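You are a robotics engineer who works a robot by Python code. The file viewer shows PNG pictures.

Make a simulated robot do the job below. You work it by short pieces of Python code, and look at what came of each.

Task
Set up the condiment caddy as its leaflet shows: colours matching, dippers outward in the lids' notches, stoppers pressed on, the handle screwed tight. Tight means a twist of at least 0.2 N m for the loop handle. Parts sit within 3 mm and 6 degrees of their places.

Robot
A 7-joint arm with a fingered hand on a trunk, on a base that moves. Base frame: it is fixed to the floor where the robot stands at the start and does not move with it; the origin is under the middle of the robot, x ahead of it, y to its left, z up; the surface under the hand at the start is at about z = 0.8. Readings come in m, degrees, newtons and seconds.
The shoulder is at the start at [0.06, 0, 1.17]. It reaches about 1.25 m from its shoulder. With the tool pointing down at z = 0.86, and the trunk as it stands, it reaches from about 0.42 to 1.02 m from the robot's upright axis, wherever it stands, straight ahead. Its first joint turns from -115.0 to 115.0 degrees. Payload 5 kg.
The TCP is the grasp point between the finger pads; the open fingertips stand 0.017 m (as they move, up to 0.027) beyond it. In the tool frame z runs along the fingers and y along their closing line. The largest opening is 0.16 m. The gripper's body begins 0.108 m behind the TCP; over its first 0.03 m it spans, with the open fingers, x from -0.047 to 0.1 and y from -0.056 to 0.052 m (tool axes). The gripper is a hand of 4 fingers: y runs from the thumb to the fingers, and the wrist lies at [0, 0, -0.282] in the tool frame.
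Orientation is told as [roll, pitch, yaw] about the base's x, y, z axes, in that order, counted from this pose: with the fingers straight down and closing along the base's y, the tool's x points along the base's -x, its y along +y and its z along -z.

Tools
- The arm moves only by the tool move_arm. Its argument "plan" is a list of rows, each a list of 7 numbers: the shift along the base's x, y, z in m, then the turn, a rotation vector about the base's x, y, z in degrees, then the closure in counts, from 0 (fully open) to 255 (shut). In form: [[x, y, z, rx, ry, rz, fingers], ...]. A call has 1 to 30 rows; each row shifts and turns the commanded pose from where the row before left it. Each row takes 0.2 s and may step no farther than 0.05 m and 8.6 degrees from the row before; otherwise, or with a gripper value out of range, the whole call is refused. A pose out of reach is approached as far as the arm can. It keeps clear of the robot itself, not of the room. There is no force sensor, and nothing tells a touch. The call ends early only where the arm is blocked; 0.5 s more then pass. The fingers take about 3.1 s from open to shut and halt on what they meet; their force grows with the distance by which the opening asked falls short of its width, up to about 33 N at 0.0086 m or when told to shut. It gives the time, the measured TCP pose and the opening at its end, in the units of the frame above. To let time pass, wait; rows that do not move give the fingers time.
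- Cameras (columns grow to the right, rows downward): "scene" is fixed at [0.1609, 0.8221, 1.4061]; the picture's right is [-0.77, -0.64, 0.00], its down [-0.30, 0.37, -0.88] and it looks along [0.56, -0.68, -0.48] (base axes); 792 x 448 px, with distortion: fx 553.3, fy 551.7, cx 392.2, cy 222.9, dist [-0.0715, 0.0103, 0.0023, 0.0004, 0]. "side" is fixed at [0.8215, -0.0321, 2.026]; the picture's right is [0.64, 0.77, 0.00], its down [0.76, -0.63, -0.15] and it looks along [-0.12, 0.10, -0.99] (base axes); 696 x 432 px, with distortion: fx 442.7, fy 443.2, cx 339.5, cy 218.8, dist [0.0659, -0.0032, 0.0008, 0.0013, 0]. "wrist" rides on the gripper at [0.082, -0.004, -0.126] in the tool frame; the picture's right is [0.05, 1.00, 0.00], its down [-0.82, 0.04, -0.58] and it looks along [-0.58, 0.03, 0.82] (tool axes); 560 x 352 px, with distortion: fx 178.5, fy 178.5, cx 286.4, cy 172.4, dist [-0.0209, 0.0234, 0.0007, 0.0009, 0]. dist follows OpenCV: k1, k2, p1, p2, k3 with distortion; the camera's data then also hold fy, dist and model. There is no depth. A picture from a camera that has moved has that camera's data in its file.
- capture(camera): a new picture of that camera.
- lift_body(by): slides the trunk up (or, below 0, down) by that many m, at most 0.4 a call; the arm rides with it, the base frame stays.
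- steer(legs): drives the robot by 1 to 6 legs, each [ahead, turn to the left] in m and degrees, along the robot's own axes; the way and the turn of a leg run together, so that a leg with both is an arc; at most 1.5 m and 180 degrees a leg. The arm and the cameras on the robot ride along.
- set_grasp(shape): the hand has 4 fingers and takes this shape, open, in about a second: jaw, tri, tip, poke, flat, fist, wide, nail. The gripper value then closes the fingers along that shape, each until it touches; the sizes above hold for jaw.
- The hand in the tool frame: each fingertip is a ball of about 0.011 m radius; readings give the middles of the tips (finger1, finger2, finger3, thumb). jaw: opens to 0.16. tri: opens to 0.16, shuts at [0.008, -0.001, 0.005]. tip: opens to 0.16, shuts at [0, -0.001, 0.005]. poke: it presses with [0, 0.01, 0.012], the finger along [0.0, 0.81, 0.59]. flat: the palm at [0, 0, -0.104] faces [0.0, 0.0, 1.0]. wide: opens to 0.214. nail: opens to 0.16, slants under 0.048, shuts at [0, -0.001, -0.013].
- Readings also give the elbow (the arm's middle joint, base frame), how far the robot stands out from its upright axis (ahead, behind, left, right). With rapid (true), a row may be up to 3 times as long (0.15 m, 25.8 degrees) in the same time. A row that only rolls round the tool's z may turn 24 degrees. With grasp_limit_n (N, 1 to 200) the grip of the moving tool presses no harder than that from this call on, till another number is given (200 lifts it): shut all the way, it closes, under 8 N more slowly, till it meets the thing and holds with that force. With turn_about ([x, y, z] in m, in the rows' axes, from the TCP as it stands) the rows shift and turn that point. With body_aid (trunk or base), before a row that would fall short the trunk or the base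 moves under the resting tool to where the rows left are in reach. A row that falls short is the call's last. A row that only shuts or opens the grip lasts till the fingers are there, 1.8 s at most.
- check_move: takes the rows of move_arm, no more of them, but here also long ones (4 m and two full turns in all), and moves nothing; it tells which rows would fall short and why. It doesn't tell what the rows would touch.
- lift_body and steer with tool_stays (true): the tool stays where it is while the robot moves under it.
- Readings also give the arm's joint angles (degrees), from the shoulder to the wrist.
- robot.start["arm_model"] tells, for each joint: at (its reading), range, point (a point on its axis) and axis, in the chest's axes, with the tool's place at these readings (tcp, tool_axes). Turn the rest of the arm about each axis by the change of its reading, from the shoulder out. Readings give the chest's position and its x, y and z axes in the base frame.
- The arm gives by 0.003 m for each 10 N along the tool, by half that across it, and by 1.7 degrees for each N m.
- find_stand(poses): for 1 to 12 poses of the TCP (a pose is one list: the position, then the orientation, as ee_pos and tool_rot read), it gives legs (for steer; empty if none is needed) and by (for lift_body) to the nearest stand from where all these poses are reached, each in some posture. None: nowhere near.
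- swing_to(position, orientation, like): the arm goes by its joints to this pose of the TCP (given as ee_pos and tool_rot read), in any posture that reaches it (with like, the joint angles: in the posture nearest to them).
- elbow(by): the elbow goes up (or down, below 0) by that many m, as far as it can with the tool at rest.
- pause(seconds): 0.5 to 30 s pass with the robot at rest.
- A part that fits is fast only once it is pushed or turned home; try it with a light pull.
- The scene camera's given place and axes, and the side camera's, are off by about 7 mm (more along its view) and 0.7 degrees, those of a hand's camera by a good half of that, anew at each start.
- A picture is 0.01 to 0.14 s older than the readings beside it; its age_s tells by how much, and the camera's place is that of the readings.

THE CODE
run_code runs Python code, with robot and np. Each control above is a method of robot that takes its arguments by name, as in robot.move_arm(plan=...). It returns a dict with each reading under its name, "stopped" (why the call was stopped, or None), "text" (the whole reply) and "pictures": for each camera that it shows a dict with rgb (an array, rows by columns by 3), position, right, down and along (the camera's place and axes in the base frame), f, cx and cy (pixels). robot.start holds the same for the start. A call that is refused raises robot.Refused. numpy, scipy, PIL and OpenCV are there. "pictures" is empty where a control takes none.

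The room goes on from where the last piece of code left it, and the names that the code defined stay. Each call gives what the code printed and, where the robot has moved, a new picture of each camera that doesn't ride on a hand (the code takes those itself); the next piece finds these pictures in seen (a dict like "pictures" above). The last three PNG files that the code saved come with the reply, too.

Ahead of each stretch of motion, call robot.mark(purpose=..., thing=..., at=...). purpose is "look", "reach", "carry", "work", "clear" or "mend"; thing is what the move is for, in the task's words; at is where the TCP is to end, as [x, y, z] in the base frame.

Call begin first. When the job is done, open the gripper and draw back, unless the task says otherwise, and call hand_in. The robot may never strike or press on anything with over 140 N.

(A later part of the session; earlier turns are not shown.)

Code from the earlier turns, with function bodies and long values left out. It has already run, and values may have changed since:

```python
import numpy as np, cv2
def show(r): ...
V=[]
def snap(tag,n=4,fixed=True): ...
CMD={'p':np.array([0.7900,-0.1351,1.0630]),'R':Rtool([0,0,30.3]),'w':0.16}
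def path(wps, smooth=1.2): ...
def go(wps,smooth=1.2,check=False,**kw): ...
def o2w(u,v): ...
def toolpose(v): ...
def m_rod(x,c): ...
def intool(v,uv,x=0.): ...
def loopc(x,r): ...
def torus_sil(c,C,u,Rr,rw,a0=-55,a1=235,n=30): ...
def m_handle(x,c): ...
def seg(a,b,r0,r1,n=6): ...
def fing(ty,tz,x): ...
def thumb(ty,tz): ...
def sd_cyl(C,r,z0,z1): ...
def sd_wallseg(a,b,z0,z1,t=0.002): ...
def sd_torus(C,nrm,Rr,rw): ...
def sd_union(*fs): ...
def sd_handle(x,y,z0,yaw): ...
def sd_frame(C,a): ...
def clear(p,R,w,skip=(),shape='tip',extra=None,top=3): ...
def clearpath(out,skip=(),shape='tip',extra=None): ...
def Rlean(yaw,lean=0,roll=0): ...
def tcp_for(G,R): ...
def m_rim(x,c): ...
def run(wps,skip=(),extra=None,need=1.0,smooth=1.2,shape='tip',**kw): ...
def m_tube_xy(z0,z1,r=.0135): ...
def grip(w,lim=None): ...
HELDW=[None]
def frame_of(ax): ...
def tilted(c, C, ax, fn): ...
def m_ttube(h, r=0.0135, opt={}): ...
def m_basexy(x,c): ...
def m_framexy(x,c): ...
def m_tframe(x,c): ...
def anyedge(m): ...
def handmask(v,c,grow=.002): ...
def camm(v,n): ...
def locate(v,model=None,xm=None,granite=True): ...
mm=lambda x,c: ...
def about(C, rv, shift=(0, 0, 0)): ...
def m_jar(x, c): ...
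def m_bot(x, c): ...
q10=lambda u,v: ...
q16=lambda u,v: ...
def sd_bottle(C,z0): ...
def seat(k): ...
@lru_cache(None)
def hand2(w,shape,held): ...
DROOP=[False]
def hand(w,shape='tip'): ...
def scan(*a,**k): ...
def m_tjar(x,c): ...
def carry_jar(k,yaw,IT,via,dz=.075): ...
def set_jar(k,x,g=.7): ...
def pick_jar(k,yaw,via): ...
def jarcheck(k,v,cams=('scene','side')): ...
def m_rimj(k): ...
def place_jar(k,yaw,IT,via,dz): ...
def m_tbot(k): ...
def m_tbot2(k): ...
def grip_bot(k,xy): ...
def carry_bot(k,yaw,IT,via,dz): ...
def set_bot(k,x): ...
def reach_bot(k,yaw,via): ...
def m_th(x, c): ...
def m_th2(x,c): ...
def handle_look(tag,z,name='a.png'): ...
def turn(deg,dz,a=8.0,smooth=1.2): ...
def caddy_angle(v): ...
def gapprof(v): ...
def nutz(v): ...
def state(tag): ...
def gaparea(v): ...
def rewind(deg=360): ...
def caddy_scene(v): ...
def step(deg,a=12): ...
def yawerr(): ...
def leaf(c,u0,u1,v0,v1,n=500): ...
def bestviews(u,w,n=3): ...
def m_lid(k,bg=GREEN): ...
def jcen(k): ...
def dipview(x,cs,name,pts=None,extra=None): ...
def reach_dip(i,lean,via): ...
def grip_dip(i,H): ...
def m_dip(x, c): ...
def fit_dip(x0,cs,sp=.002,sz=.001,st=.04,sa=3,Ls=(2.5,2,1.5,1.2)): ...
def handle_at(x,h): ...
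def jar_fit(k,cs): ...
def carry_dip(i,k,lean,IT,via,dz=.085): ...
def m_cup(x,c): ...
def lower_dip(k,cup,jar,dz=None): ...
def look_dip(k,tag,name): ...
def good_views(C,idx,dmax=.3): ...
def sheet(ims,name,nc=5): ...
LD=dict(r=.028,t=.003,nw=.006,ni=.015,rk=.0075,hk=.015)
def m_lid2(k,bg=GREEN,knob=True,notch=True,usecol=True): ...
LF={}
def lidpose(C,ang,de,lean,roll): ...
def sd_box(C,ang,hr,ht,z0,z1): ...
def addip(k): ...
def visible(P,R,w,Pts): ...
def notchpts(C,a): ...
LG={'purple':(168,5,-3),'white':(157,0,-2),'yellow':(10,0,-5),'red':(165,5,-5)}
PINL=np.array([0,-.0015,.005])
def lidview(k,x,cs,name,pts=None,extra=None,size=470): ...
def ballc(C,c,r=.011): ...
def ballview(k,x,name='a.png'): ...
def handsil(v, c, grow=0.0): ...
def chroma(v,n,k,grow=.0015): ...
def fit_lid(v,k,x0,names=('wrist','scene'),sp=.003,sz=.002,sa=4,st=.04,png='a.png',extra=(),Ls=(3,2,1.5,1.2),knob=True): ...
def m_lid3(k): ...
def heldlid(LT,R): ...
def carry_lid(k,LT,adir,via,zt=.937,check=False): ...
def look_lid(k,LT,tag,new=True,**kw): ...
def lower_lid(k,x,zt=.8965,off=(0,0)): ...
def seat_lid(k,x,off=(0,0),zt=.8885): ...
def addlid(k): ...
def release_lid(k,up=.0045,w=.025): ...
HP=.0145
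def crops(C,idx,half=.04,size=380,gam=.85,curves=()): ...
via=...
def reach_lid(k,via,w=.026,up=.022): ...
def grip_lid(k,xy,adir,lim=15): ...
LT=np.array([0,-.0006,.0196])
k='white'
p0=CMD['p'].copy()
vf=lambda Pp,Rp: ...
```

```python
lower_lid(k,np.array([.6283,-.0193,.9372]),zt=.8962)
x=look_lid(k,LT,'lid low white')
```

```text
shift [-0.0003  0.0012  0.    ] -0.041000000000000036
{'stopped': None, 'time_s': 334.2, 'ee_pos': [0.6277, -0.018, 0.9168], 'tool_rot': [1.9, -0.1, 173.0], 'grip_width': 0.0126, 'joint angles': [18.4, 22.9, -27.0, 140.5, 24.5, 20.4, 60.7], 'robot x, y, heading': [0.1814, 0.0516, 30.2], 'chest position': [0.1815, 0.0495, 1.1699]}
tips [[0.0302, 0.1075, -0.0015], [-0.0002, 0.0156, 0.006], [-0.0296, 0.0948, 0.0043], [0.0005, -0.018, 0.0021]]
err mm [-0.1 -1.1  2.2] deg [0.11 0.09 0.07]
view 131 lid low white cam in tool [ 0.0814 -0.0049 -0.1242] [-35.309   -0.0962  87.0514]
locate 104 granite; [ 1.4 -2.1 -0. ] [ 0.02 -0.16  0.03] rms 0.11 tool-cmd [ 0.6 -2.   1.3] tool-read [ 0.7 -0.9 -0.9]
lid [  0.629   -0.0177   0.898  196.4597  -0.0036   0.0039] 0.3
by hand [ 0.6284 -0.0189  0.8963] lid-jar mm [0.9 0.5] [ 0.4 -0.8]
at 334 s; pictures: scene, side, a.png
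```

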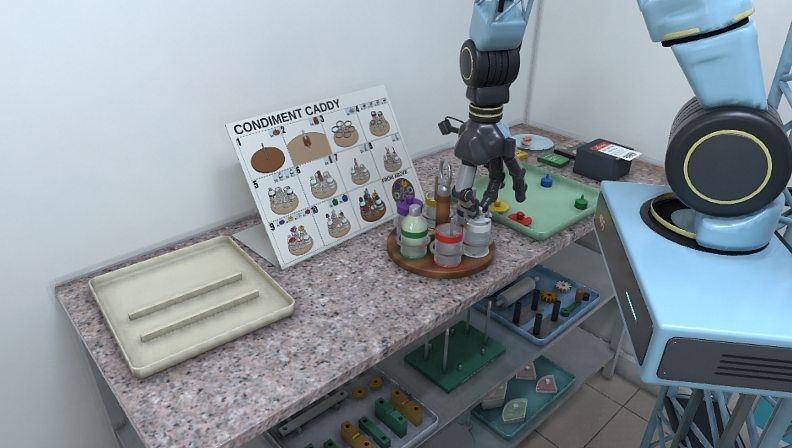

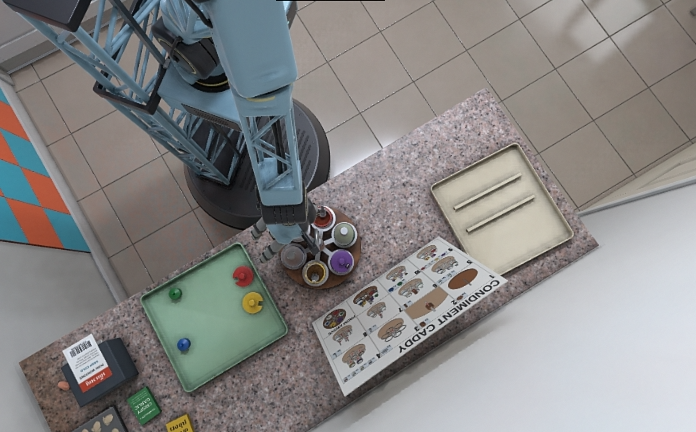

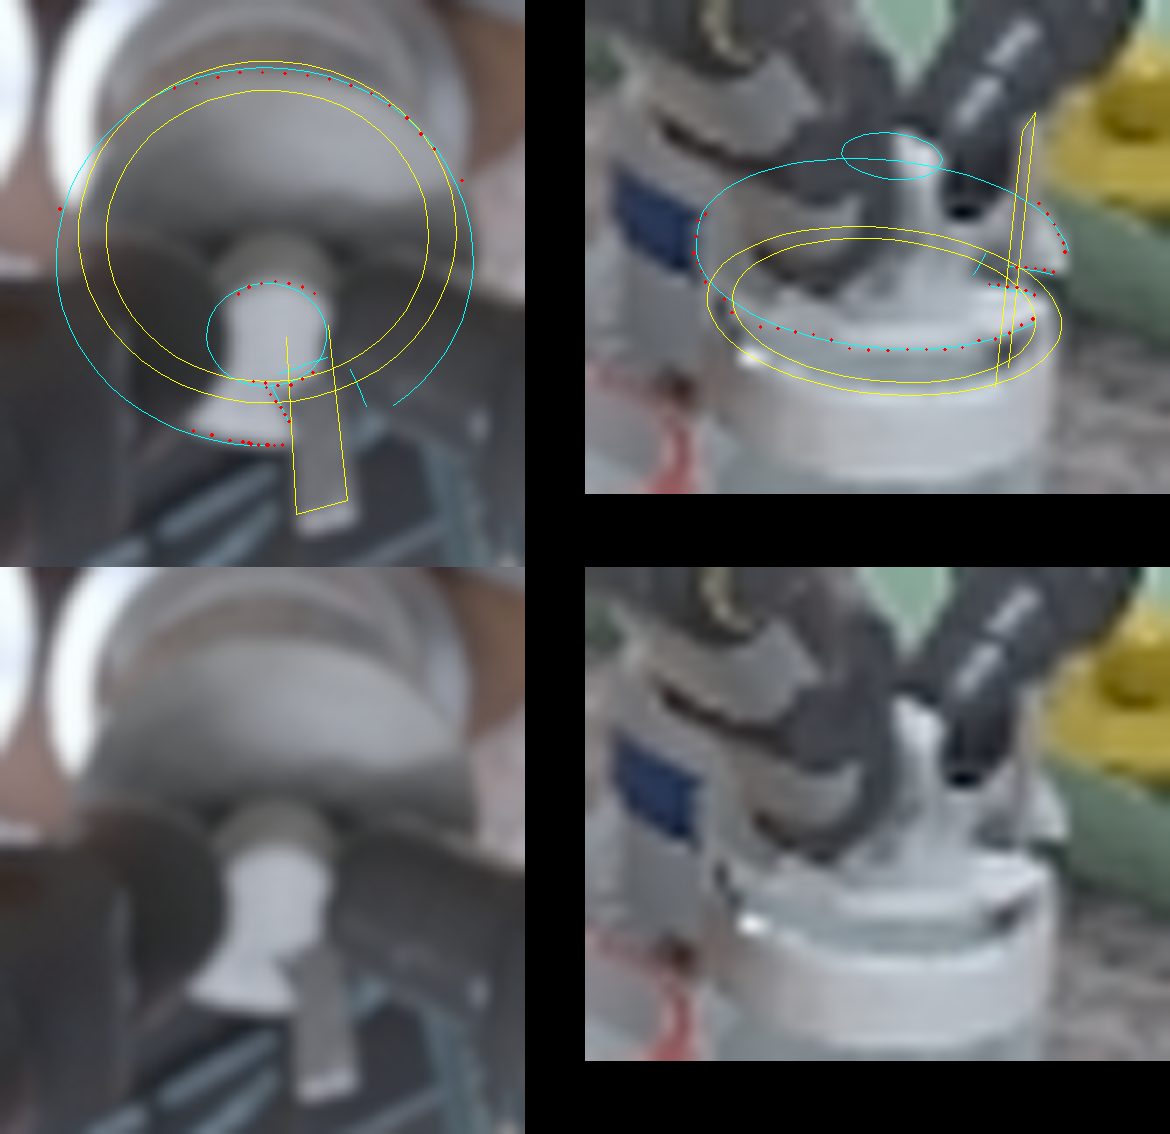

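```python
seat_lid(k,np.array([.6286,-.0185,.8965]),zt=.888)
x=look_lid(k,LT,'lid seated white')
```

```text
shift [-0.0006  0.0004  0.    ] -0.008499999999999952
{'stopped': None, 'time_s': 335.5, 'ee_pos': [0.628, -0.0166, 0.9098], 'tool_rot': [1.8, -0.1, 173.0], 'grip_width': 0.0127, 'joint angles': [19.5, 23.8, -25.6, 140.7, 25.7, 19.3, 59.7], 'robot x, y, heading': [0.1814, 0.0516, 30.2], 'chest position': [0.1814, 0.0496, 1.17]}
tips [[0.0302, 0.1075, -0.0015], [-0.0002, 0.0156, 0.006], [-0.0296, 0.0948, 0.0043], [0.0005, -0.018, 0.0021]]
err mm [ 0.8 -0.1  3.7] deg [0.21 0.07 0.07]
view 132 lid seated white cam in tool [ 0.0812 -0.0042 -0.1246] [-35.255    0.0117  87.0633]
locate 93 granite; [ 1.  -1.4 -1.2] [ 0.05 -0.16  0.04] rms 0.11 tool-cmd [ 1.  -1.2  2. ] tool-read [ 0.2 -1.1 -1.7]
lid [  0.6278  -0.0173   0.8887 194.4479   0.0026  -0.    ] 0.29
by hand [ 0.6282 -0.0177  0.8885] lid-jar mm [-0.2  0.9] [0.2 0.5]
at 336 s; pictures: scene, side, a.png
```

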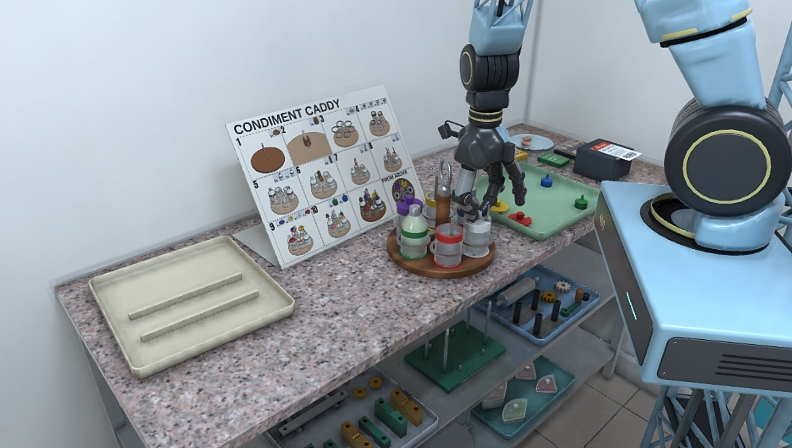

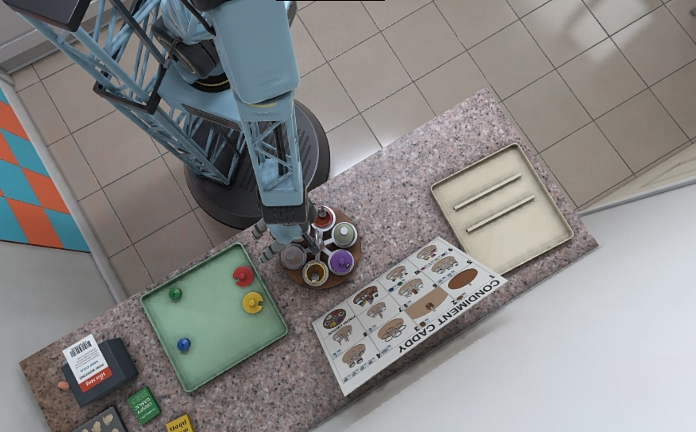

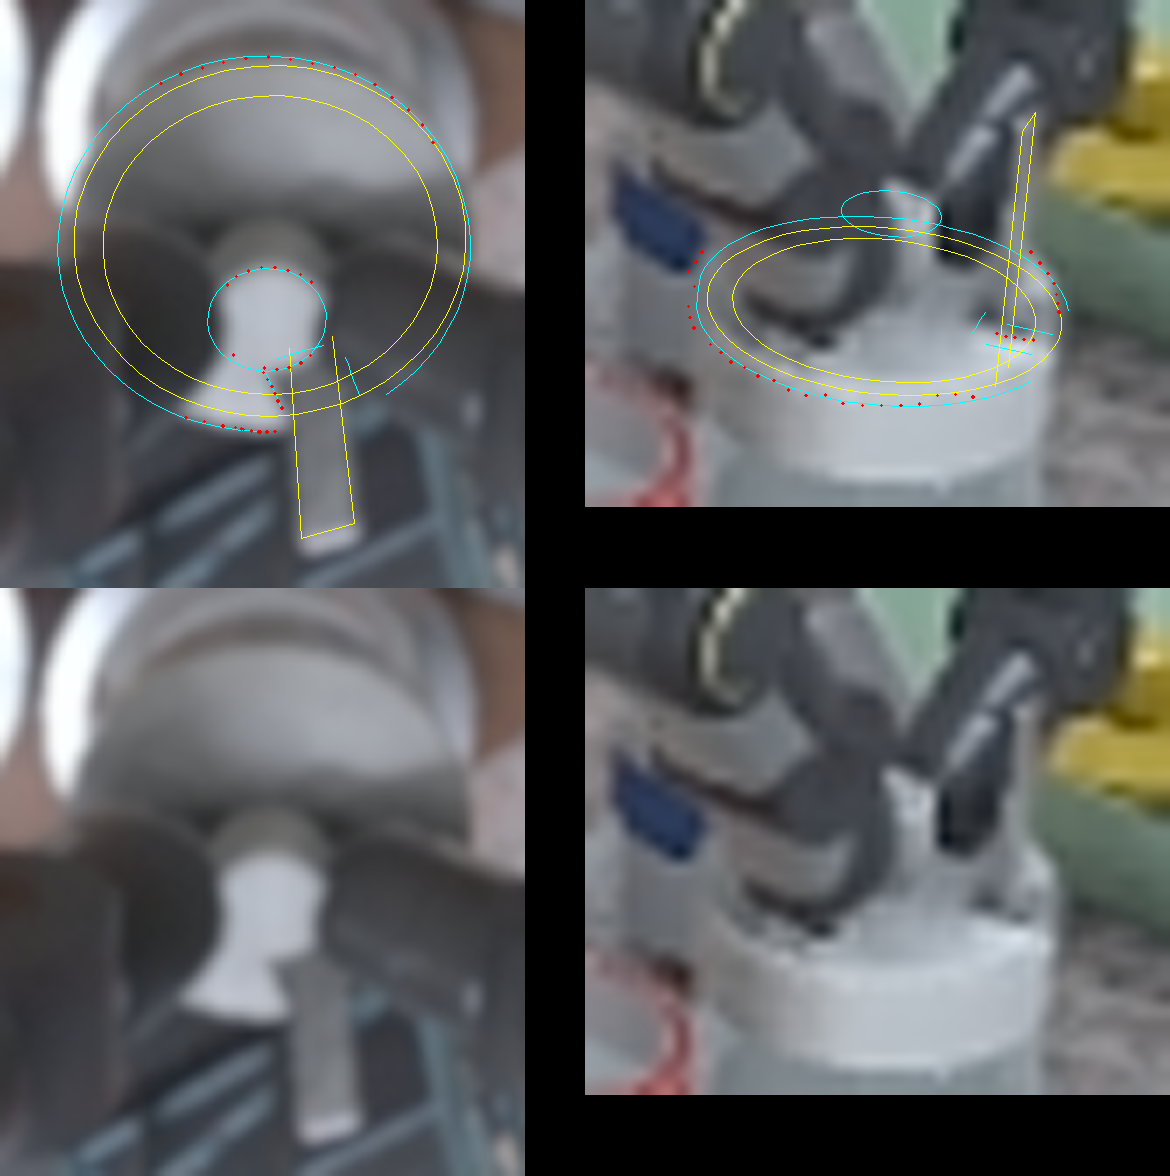

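```python
def press_release(k,dz=.0025,up=.0038,w=.025):
    robot.mark(purpose='work',thing=k+' lid',at=(CMD['p']+[0,0,-dz]).tolist())
    go([dict(p=CMD['p']+[0,0,-dz],v=.002)])
    release_lid(k,up,w)
    return look_lid(k,LT,'lid released '+k,png='b.png')
x=press_release('white')
p0=CMD['p'].copy();LF['yellow'][3]=43.5
de,lean,roll=LG['yellow'];Pg,Rg=lidpose([*LF['yellow'][:2],.809+HP],LF['yellow'][3],de,lean,roll)
via=[dict(p=p0+[0,0,.001],T=1.5),dict(p=p0+[0,0,.03],v=.012),dict(p=p0+[-.003,-.015,.065],v=.03),dict(p=[.65,-.15,.975],R=Rlean(-160,0,-3),w=.026)]
wps=via+[dict(p=Pg+[0,0,.06],R=Rg,w=.026),dict(p=Pg+[0,0,.022],v=.02),dict(p=Pg)]
DROOP[0]=True;out=path(wps);print(len(out),clearpath(out,['lid yellow','top white','jar white'],'tip',None));DROOP[0]=False
```

```text
{'stopped': None, 'time_s': 336.3, 'ee_pos': [0.6277, -0.0175, 0.9097], 'tool_rot': [1.7, 0.0, 173.1], 'grip_width': 0.0136, 'joint angles': [20.2, 23.8, -25.2, 140.7, 26.1, 19.1, 59.1], 'robot x, y, heading': [0.1814, 0.0516, 30.2], 'chest position': [0.1812, 0.0497, 1.1701]}
tips [[0.0302, 0.1075, -0.0015], [-0.0002, 0.0156, 0.006], [-0.0296, 0.0948, 0.0043], [-0.0002, -0.0162, 0.003]]
err mm [ 0.5 -1.   6.1] deg [ 0.3  -0.04  0.17]
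{'stopped': None, 'time_s': 337.1, 'ee_pos': [0.6281, -0.0168, 0.9111], 'tool_rot': [1.9, -0.1, 173.0], 'grip_width': 0.0166, 'joint angles': [19.5, 23.7, -25.8, 140.7, 25.6, 19.3, 59.7], 'robot x, y, heading': [0.1814, 0.0516, 30.2], 'chest position': [0.1815, 0.0496, 1.1699]}
tips [[0.0302, 0.1075, -0.0015], [-0.0003, 0.0179, 0.0065], [-0.0296, 0.0948, 0.0043], [0.0001, -0.0199, 0.0035]]
view 133 lid released white cam in tool [ 0.081  -0.0037 -0.1238] [-35.2527  -0.0632  87.0544]
locate 91 granite; [ 1.  -1.3 -1.2] [ 0.06 -0.16  0.04] rms 0.11 tool-cmd [ 0.8 -1.7  1.2] tool-read [-0.1 -1.4 -2.5]
lid [  0.6276  -0.018    0.8879 194.0637   0.0017  -0.0022] 0.19
by hand [ 0.628  -0.0182  0.889 ] lid-jar mm [-0.5  0.1] [-0.  -0.1]
17 [(6.7, 'rimR', 'idle', 16), (7.2, 'floor', 'thumb', 16), (7.7, 'dip white', 'mid', 0), (13.9, 'jar red', 'thumb', 0), (15.0, 'lid red', 'thumb', 16)]
at 337 s; pictures: scene, side, b.png
```

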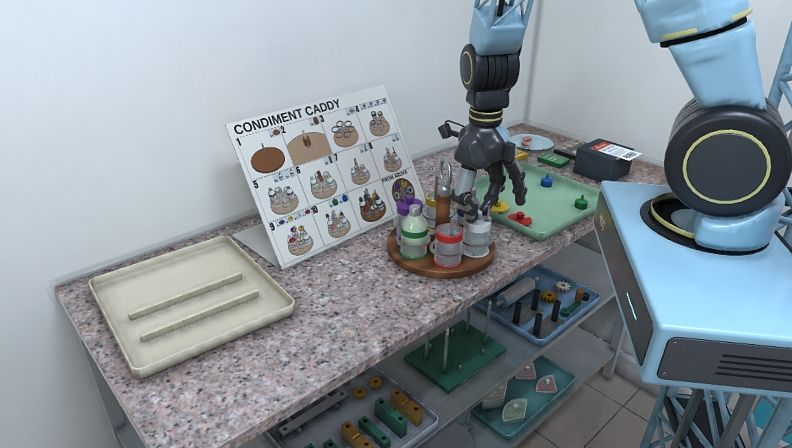

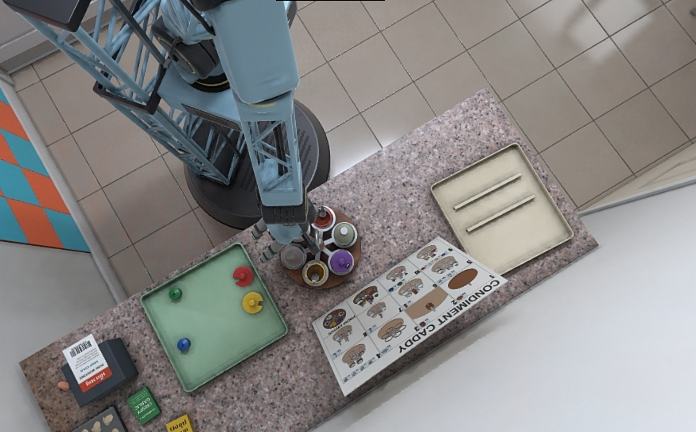

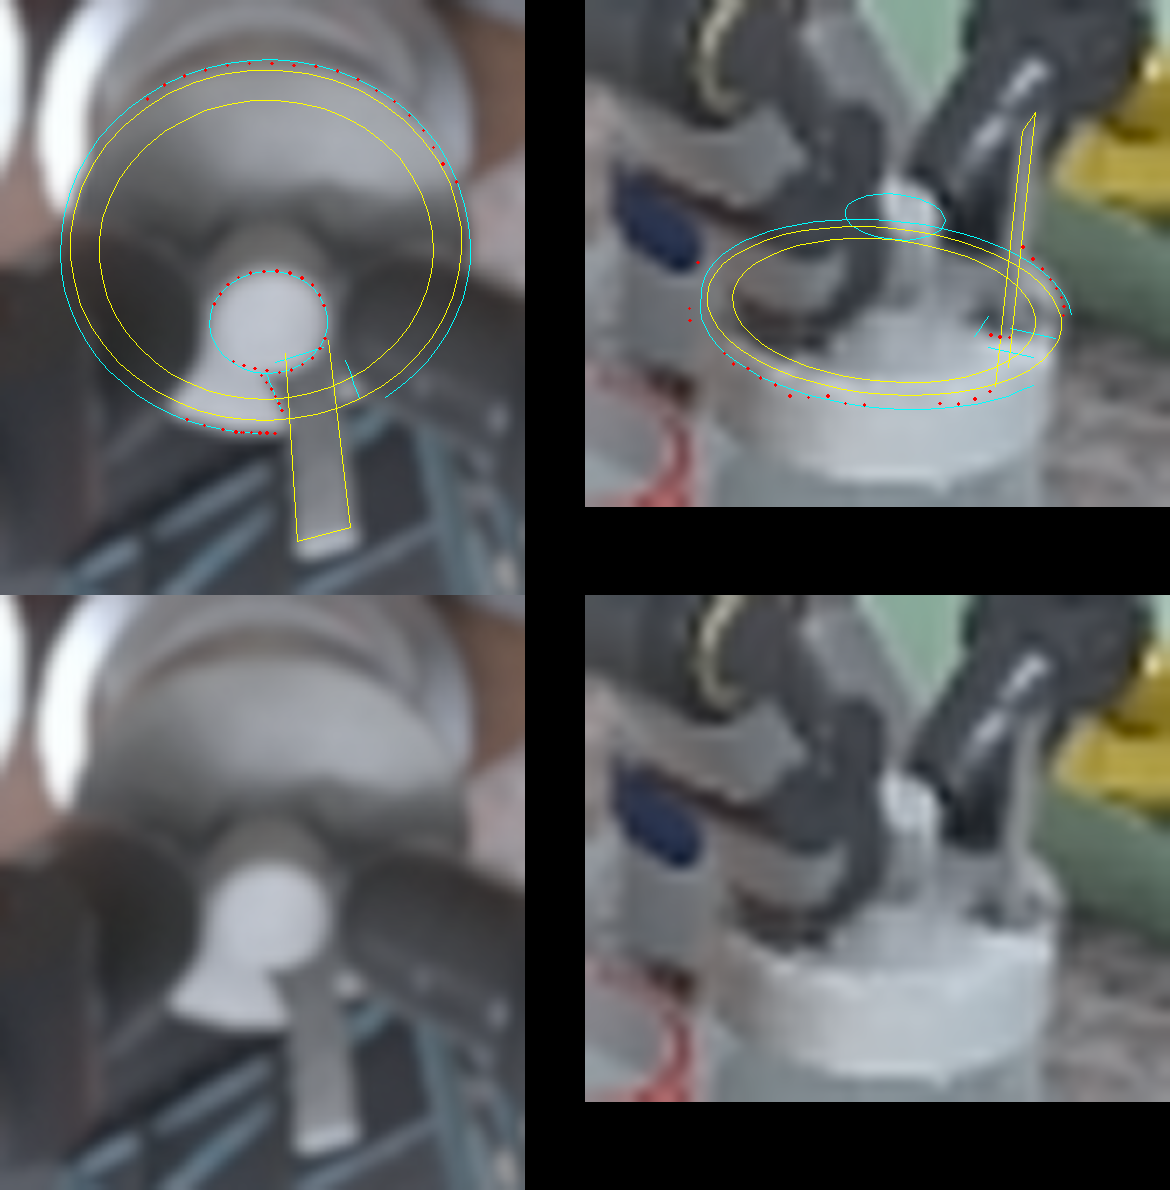

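```python
def reach_lid(k,via,w=.026,up=.022,skip=()):
    de,lean,roll=LG[k];Pg,Rg=lidpose([*LF[k][:2],.809+HP],LF[k][3],de,lean,roll)
    wps=via+[dict(p=Pg+[0,0,.06],R=Rg,w=w),dict(p=Pg+[0,0,up],v=.02)]
    go(wps+[dict(p=Pg)],check=True)
    robot.mark(purpose='reach',thing=k+' lid',at=Pg.tolist())
    DROOP[0]=True
    try: r=run(wps,need=2,skip=skip)
    finally: DROOP[0]=False
    if r is None: return
    v=snap('over lid '+k);locate(v)
    x=fit_lid(v,k,[*LF[k],0,0],names=('wrist',),sp=.002,sz=.0001,st=1e-4);print('before',LF[k]);return x
k='yellow';x=reach_lid(k,via,skip=['top white'])
```

```text
17 rows every row is in reach
fingertips at the last pose, as now bent (base frame): [[0.806, -0.273, 0.841], [0.718, -0.246, 0.827], [0.762, -0.315, 0.836], [0.686, -0.222, 0.826]]
16 rows; clear [(4.2, 'jar white', 'thumb', 0), (7.7, 'dip white', 'mid', 0), (12.3, 'lid yellow', 'thumb', 15), (13.9, 'jar red', 'thumb', 0), (18.8, 'dip red', 'thumb', 0)]
{'stopped': None, 'time_s': 341.0, 'ee_pos': [0.7016, -0.2346, 0.8529], 'tool_rot': [5.0, 0.1, -126.4], 'grip_width': 0.0249, 'joint angles': [57.0, 36.5, -8.4, 122.3, 16.2, 17.3, -12.2], 'robot x, y, heading': [0.1814, 0.0515, 30.2], 'chest position': [0.1816, 0.0494, 1.1699]}
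tips [[0.0299, 0.1243, -0.0155], [0.0, 0.0236, 0.006], [-0.03, 0.1247, -0.0155], [-0.0005, -0.025, 0.0041]]
err mm [-0.3 -0.5  2.3] deg [ 0.08 -0.06  0.1 ]
view 134 over lid yellow cam in tool [ 0.0821 -0.005  -0.1246] [-35.2699  -0.1437  87.0175]
locate 84 granite; [ 1.5 -0.4 -0.7] [0.02 0.02 0.06] rms 0.15 tool-cmd [ 0.2 -0.1  0.9] tool-read [ 0.5  0.3 -1.3]
lid [ 0.7005 -0.234   0.8075 44.0503 -0.      0.    ] 0.15
before [ 0.701  -0.2335  0.809  43.5   ]
at 341 s; pictures: scene, side, a.png
```

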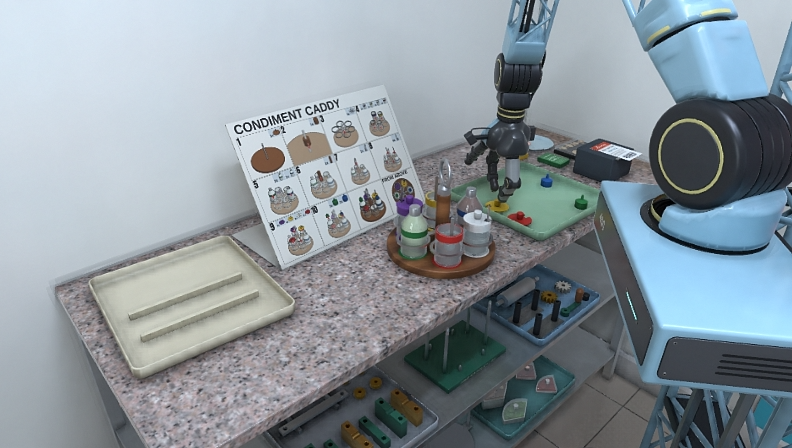

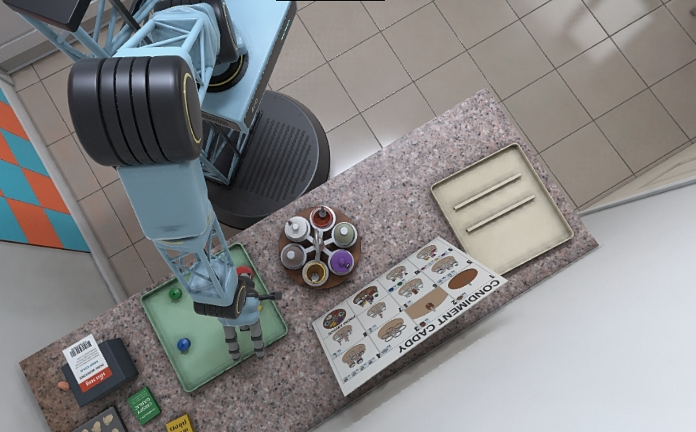

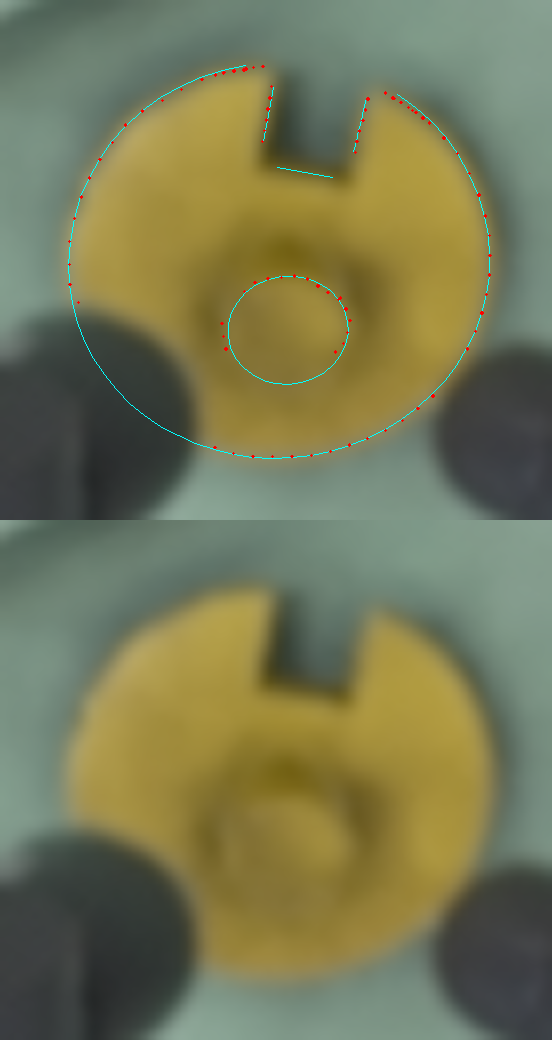

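```python
x,LT=grip_lid('yellow',np.array([.701,-.2335]),43.8)
```

```text
shift [-0.0002  0.0001 -0.023 ]
{'stopped': None, 'time_s': 342.2, 'ee_pos': [0.702, -0.234, 0.8322], 'tool_rot': [4.7, 0.2, -126.3], 'grip_width': 0.0251, 'joint angles': [57.8, 39.0, -7.3, 121.7, 16.7, 15.4, -12.6], 'robot x, y, heading': [0.1814, 0.0516, 30.2], 'chest position': [0.1813, 0.0487, 1.1714]}
tips [[0.0299, 0.1243, -0.0155], [0.0, 0.0236, 0.006], [-0.03, 0.1247, -0.0155], [-0.0005, -0.025, 0.0041]]
err mm [0.3 0.  4.5] deg [0.34 0.12 0.2 ]
{'stopped': None, 'time_s': 343.3, 'ee_pos': [0.7033, -0.2336, 0.8316], 'tool_rot': [4.8, 0.2, -126.3], 'grip_width': 0.013, 'joint angles': [57.8, 39.0, -7.3, 121.7, 16.7, 15.3, -12.6], 'robot x, y, heading': [0.1814, 0.0516, 30.2], 'chest position': [0.1817, 0.0486, 1.1712]}
tips [[0.0294, 0.1202, -0.0115], [0.0006, 0.0151, 0.0066], [-0.0301, 0.1198, -0.0112], [-0.0001, -0.0177, 0.0024]]
view 135 lid gripped yellow cam in tool [ 0.0796 -0.004  -0.1223] [-35.3643  -0.0631  87.0631]
locate 59 granite; [1.8 1.7 0.3] [ 0.05 -0.04 -0.01] rms 0.17 tool-cmd [ 1.8 -0.2  1.6] tool-read [ 0.2 -0.6 -2.3]
lid [ 0.703  -0.2356  0.809  42.907  -0.     -0.    ] 0.37
lid in tool [-0.0015 -0.0012  0.0202]
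balls [[ 0.7164 -0.2429  0.8239]
 [ 0.6894 -0.2239  0.8254]]
at 343 s; pictures: scene, side, b.png, a.png
```

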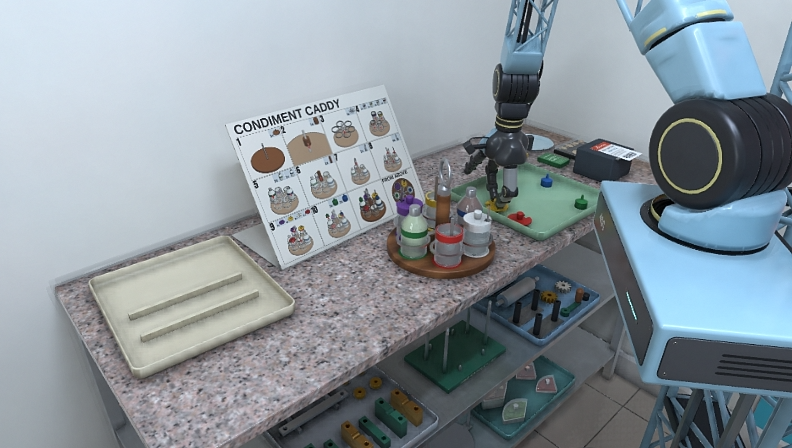

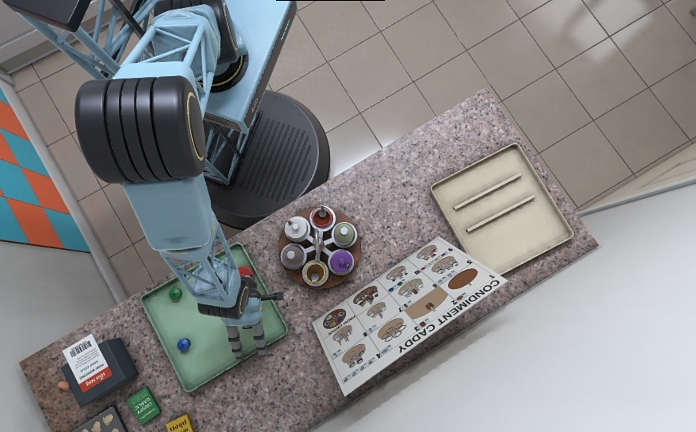

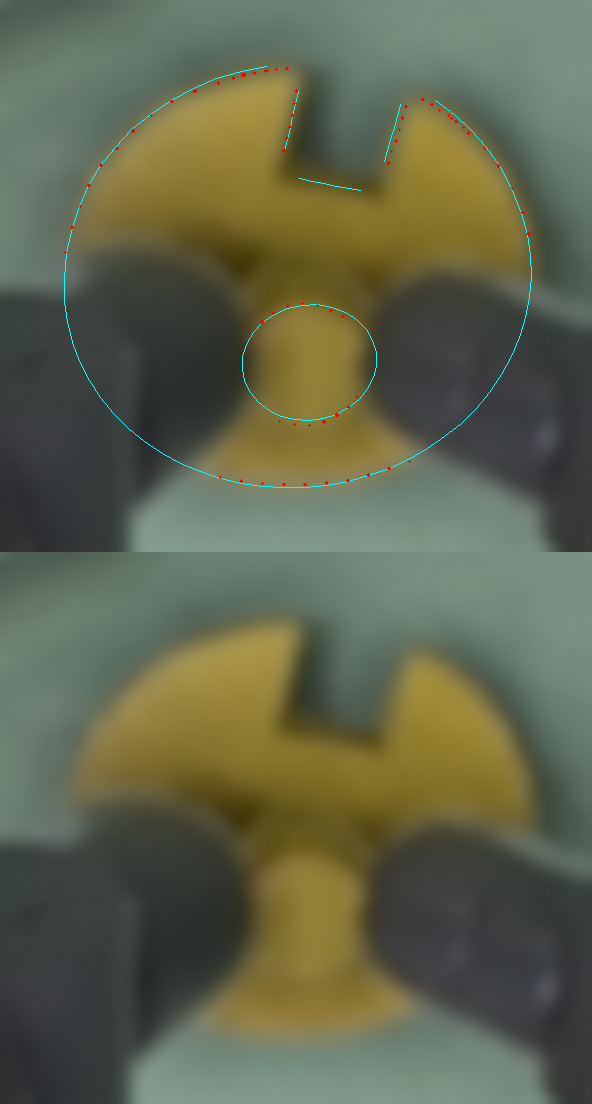

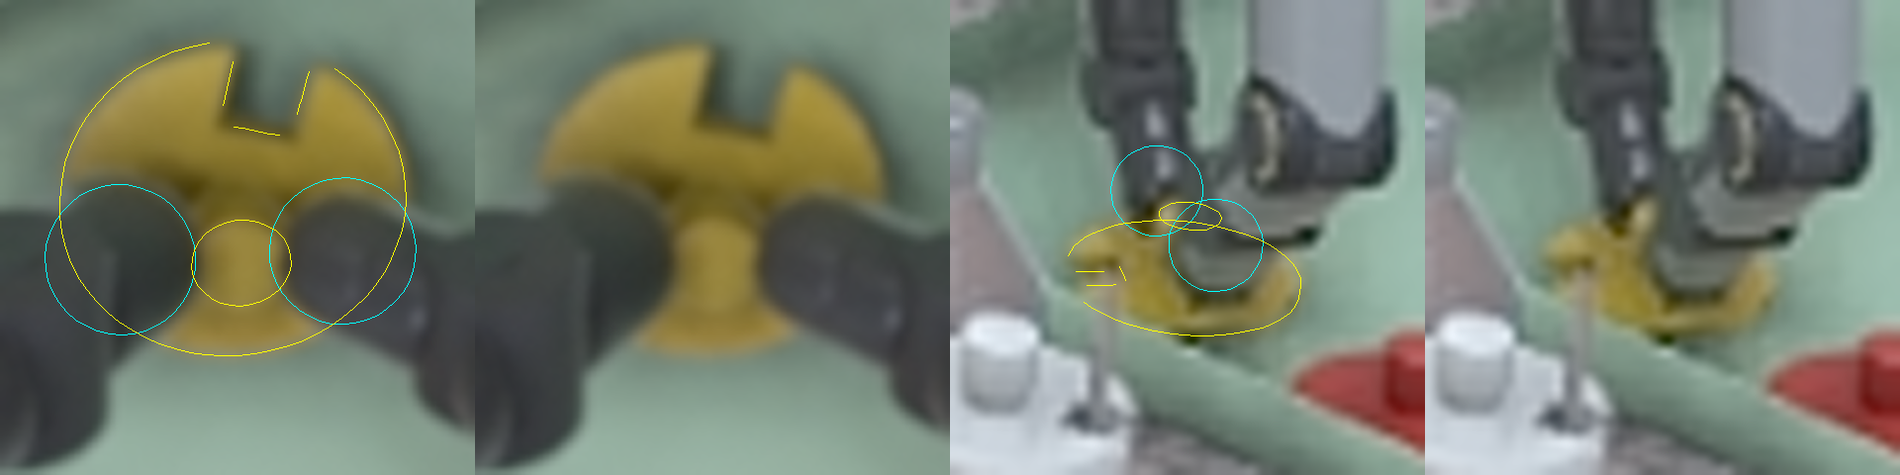

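```python
LT=np.array([-.0012,-.0012,.0196]);p0=CMD['p'].copy()
vf=lambda Pp,Rp:[dict(p=p0+[0,0,.012],v=.006),dict(p=p0+[.002,.002,.05],v=.025),dict(p=[.73,-.17,.965],R=Rlean(-170,0,-5))]
carry_lid(k,LT,43.0,vf,check=True)
x=carry_lid(k,LT,43.0,vf)
```

```text
18 [(4.3, 'dip yellow', 'held', 17), (6.7, 'rimR', 'idle', 0), (18.9, 'lid red', 'thumb', 0), (20.4, 'handle', 'held', 15), (31.7, 'sleeve', 'held', 17)]
19 rows every row is in reach
fingertips at the last pose, as now bent (base frame): [[0.709, -0.168, 0.932], [0.744, -0.067, 0.906], [0.66, -0.134, 0.931], [0.763, -0.039, 0.906]]
18 rows; clear [(4.3, 'dip yellow', 'held', 17), (6.7, 'rimR', 'idle', 0), (18.9, 'lid red', 'thumb', 0), (20.4, 'handle', 'held', 15), (31.7, 'sleeve', 'held', 17)]
{'stopped': None, 'time_s': 347.3, 'ee_pos': [0.7521, -0.0542, 0.9569], 'tool_rot': [5.1, -0.1, 145.3], 'grip_width': 0.0127, 'joint angles': [6.3, 33.4, -44.1, 120.9, 28.9, 39.4, 86.0], 'robot x, y, heading': [0.1814, 0.0516, 30.2], 'chest position': [0.1819, 0.0479, 1.1697]}
tips [[0.0301, 0.0983, 0.0029], [0.0006, 0.0151, 0.0066], [-0.0291, 0.0983, 0.0045], [-0.0001, -0.0177, 0.0024]]
err mm [ 0.2 -0.9  1.3] deg [-0.02  0.14  0.5 ]
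view 136 lid over yellow cam in tool [ 0.0821 -0.0044 -0.1239] [-35.2254  -0.0668  86.991 ]
locate 184 granite; [ 1.1 -0.8  0.5] [ 0.08  0.05 -0.  ] rms 0.1 tool-cmd [ 1.7 -1.3  0.5] tool-read [ 1.5 -0.5 -0.7]
lid [  0.7521  -0.0541   0.9357 315.0108   0.0444   0.0247] 0.29
by hand [ 0.7523 -0.0544  0.9365] lid-jar mm [ 1.5 -1. ] [ 1.6 -1.3]
at 347 s; pictures: scene, side, a.png
```

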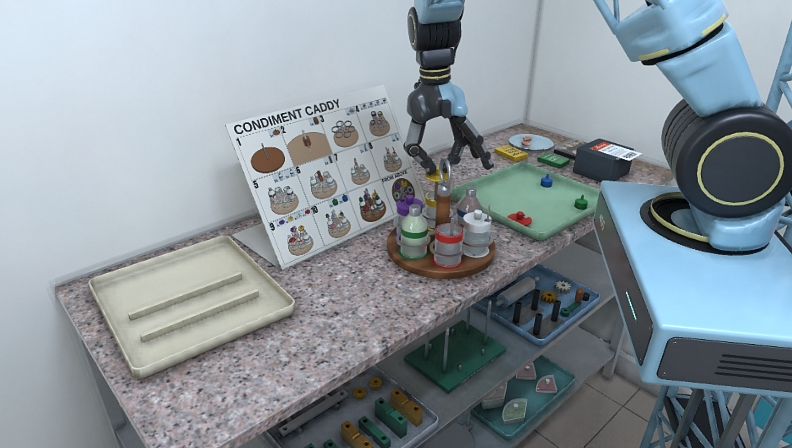

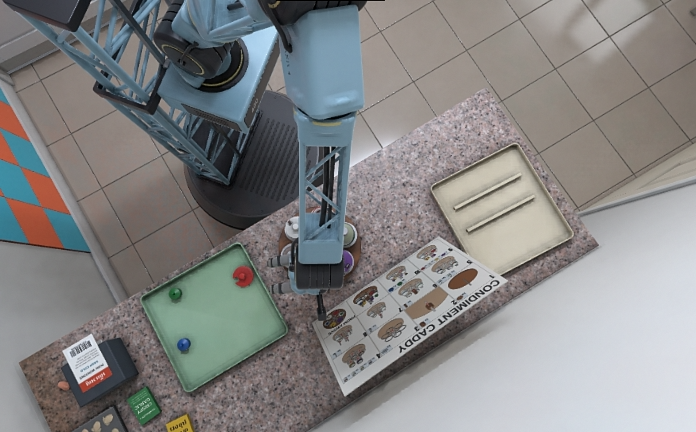

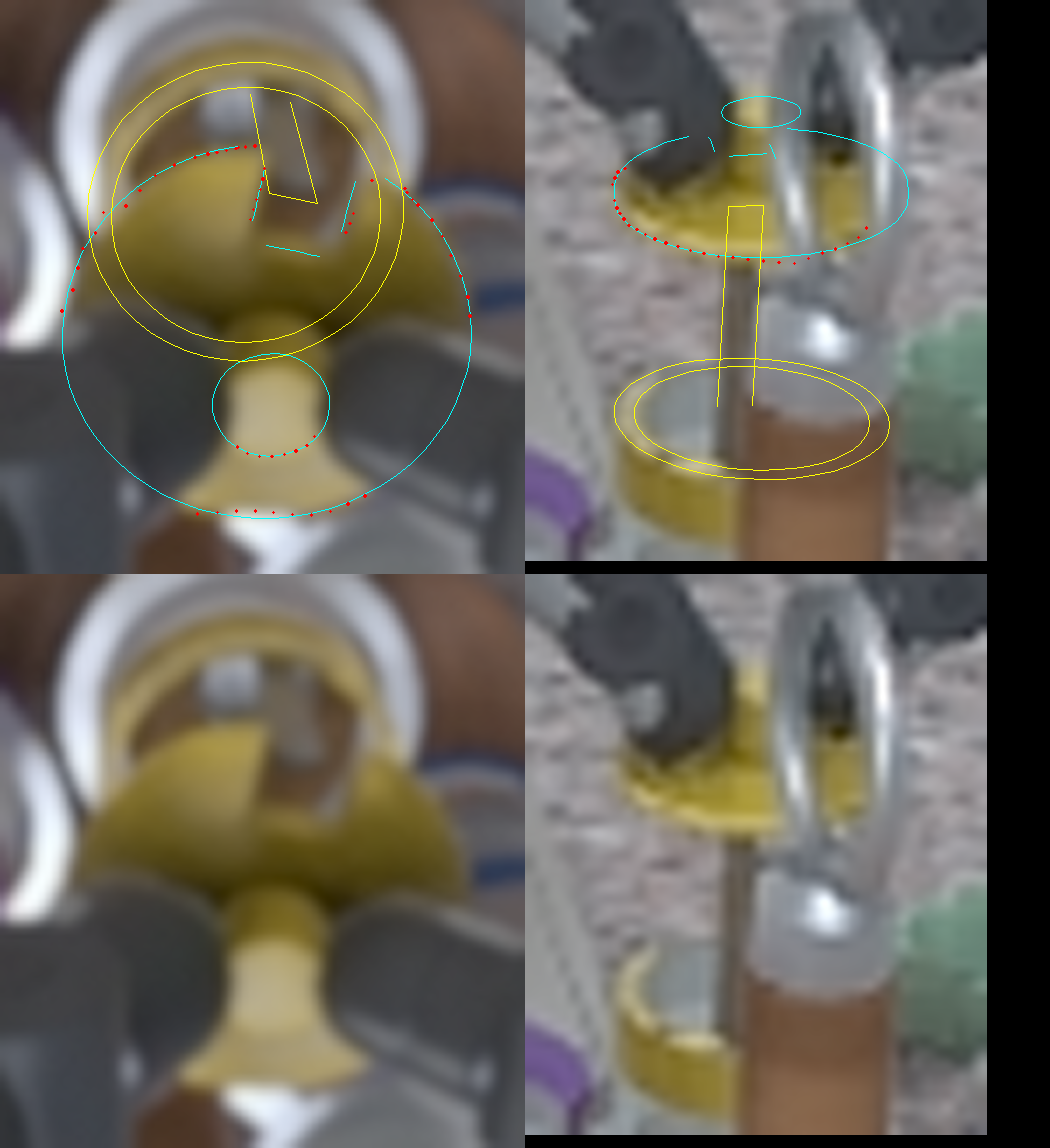

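```python
lower_lid(k,np.array([.7522,-.0542,.9363]),zt=.8962,off=np.array([.0001,-.0004]))
x=look_lid(k,LT,'lid low yellow')
```

```text
shift [-0.0014  0.0007  0.    ] -0.040100000000000025
{'stopped': None, 'time_s': 349.0, 'ee_pos': [0.7517, -0.0538, 0.9161], 'tool_rot': [5.0, -0.2, 145.3], 'grip_width': 0.0127, 'joint angles': [9.1, 36.5, -40.5, 121.6, 32.4, 35.5, 83.4], 'robot x, y, heading': [0.1814, 0.0516, 30.2], 'chest position': [0.1817, 0.0479, 1.1697]}
tips [[0.0301, 0.0983, 0.0029], [0.0006, 0.0151, 0.0066], [-0.0291, 0.0983, 0.0045], [-0.0001, -0.0177, 0.0024]]
err mm [ 1.2 -1.2  0.6] deg [0.11 0.16 0.5 ]
view 137 lid low yellow cam in tool [ 0.0808 -0.0031 -0.1256] [-35.206   -0.0531  87.1399]
locate 166 granite; [ 0.9 -0.8  0.2] [0.02 0.03 0.11] rms 0.1 tool-cmd [ 0.9 -1.7  1.2] tool-read [-0.4 -0.5  0.7]
lid [  0.7494  -0.0552   0.8962 316.9255  -0.0005   0.0011] 0.55
by hand [ 0.75   -0.054   0.8972] lid-jar mm [-1.3 -2.1] [-0.6 -1. ]
at 349 s; pictures: scene, side, a.png
```

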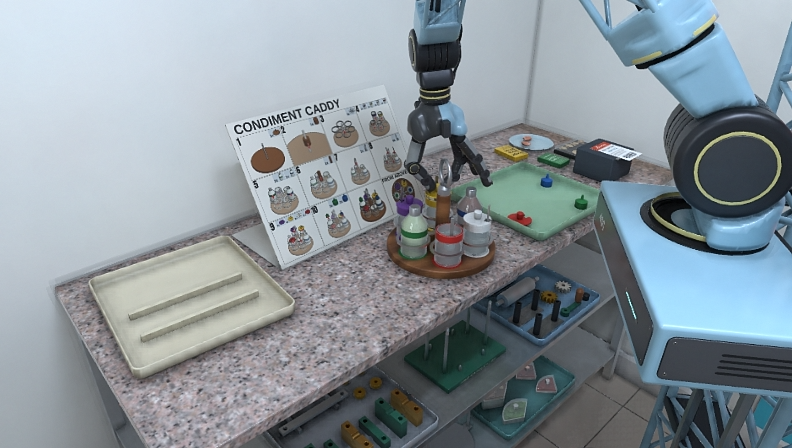

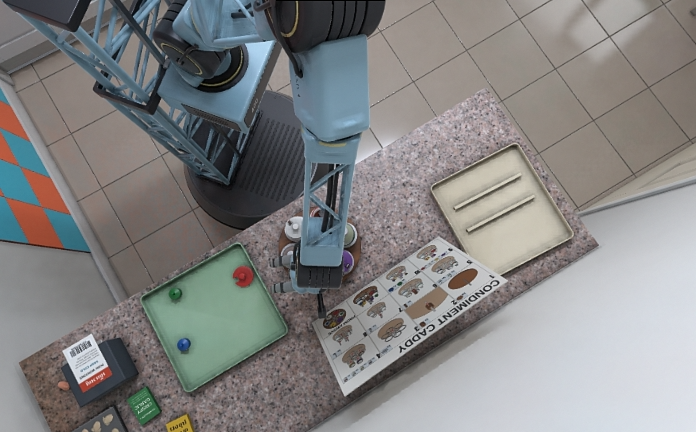

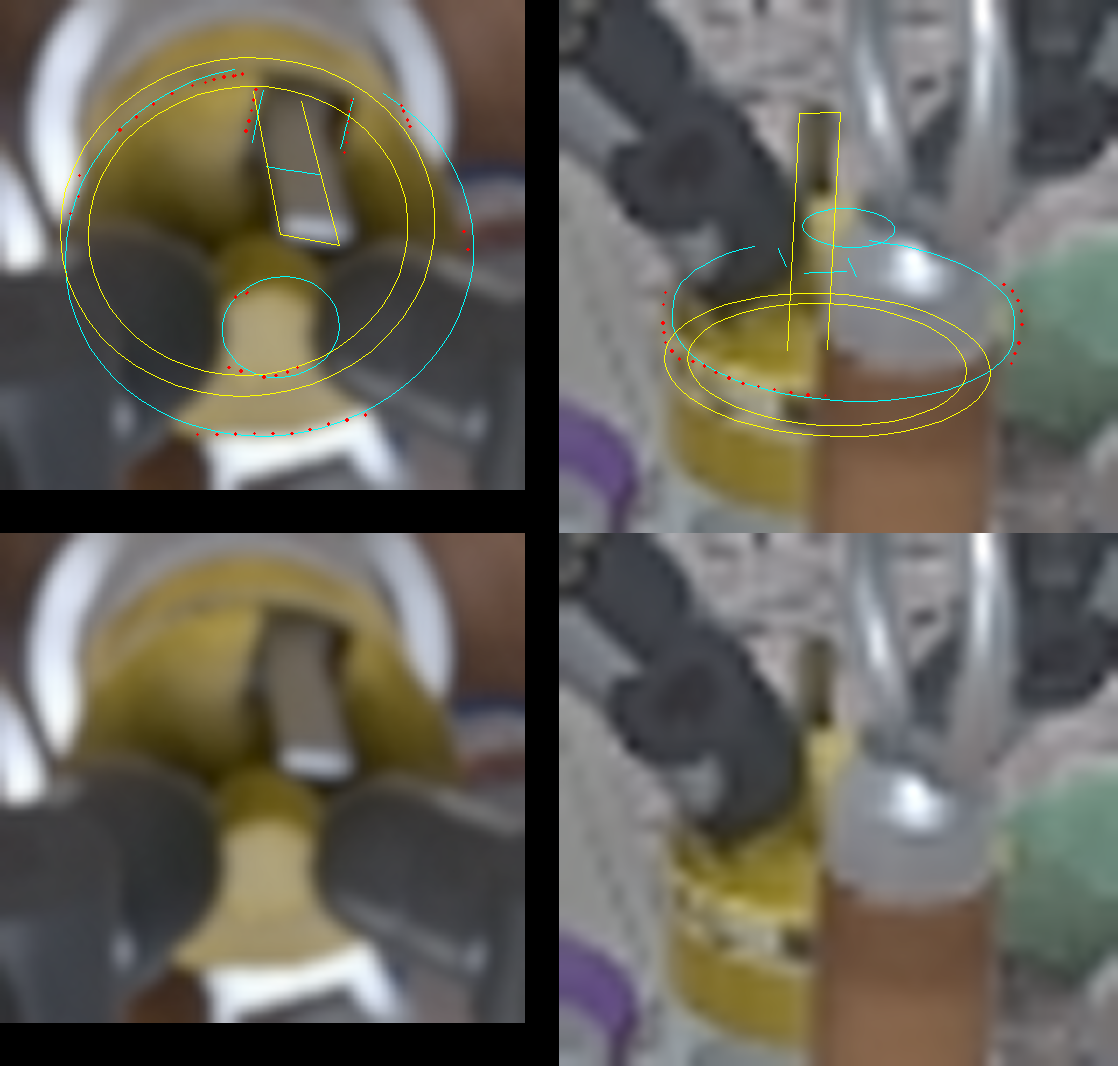

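```python
seat_lid(k,np.array([.7500,-.0540,.8968]),off=np.array([0,-.0004]),zt=.888)
x=look_lid(k,LT,'lid seated yellow',Ls=(1.5,1.2))
```

```text
shift [0.0007 0.0005 0.    ] -0.00880000000000003
{'stopped': None, 'time_s': 350.4, 'ee_pos': [0.7518, -0.0524, 0.9103], 'tool_rot': [4.7, 0.0, 145.3], 'grip_width': 0.0118, 'joint angles': [9.8, 37.1, -39.6, 121.7, 33.3, 34.7, 82.7], 'robot x, y, heading': [0.1814, 0.0516, 30.2], 'chest position': [0.1815, 0.048, 1.1698]}
tips [[0.0297, 0.0956, 0.0047], [0.0006, 0.0151, 0.0066], [-0.0305, 0.0961, 0.0044], [0.0002, -0.0174, 0.0032]]
err mm [ 0.7 -0.3  3.6] deg [ 0.25 -0.17  0.5 ]
view 138 lid seated yellow cam in tool [ 0.0807 -0.0044 -0.1235] [-35.4462   0.0605  87.0197]
locate 165 granite; [ 1.3 -2.1  0.4] [-0.02 -0.01  0.04] rms 0.1 tool-cmd [ 0.6 -1.3  2.6] tool-read [-0.1 -0.9 -1. ]
lid [  0.7503  -0.0526   0.8897 315.3124  -0.043   -0.0005] 0.3
by hand [ 0.7504 -0.053   0.8897] lid-jar mm [-0.4  0.5] [-0.2  0.1]
at 350 s; pictures: scene, side, a.png
```

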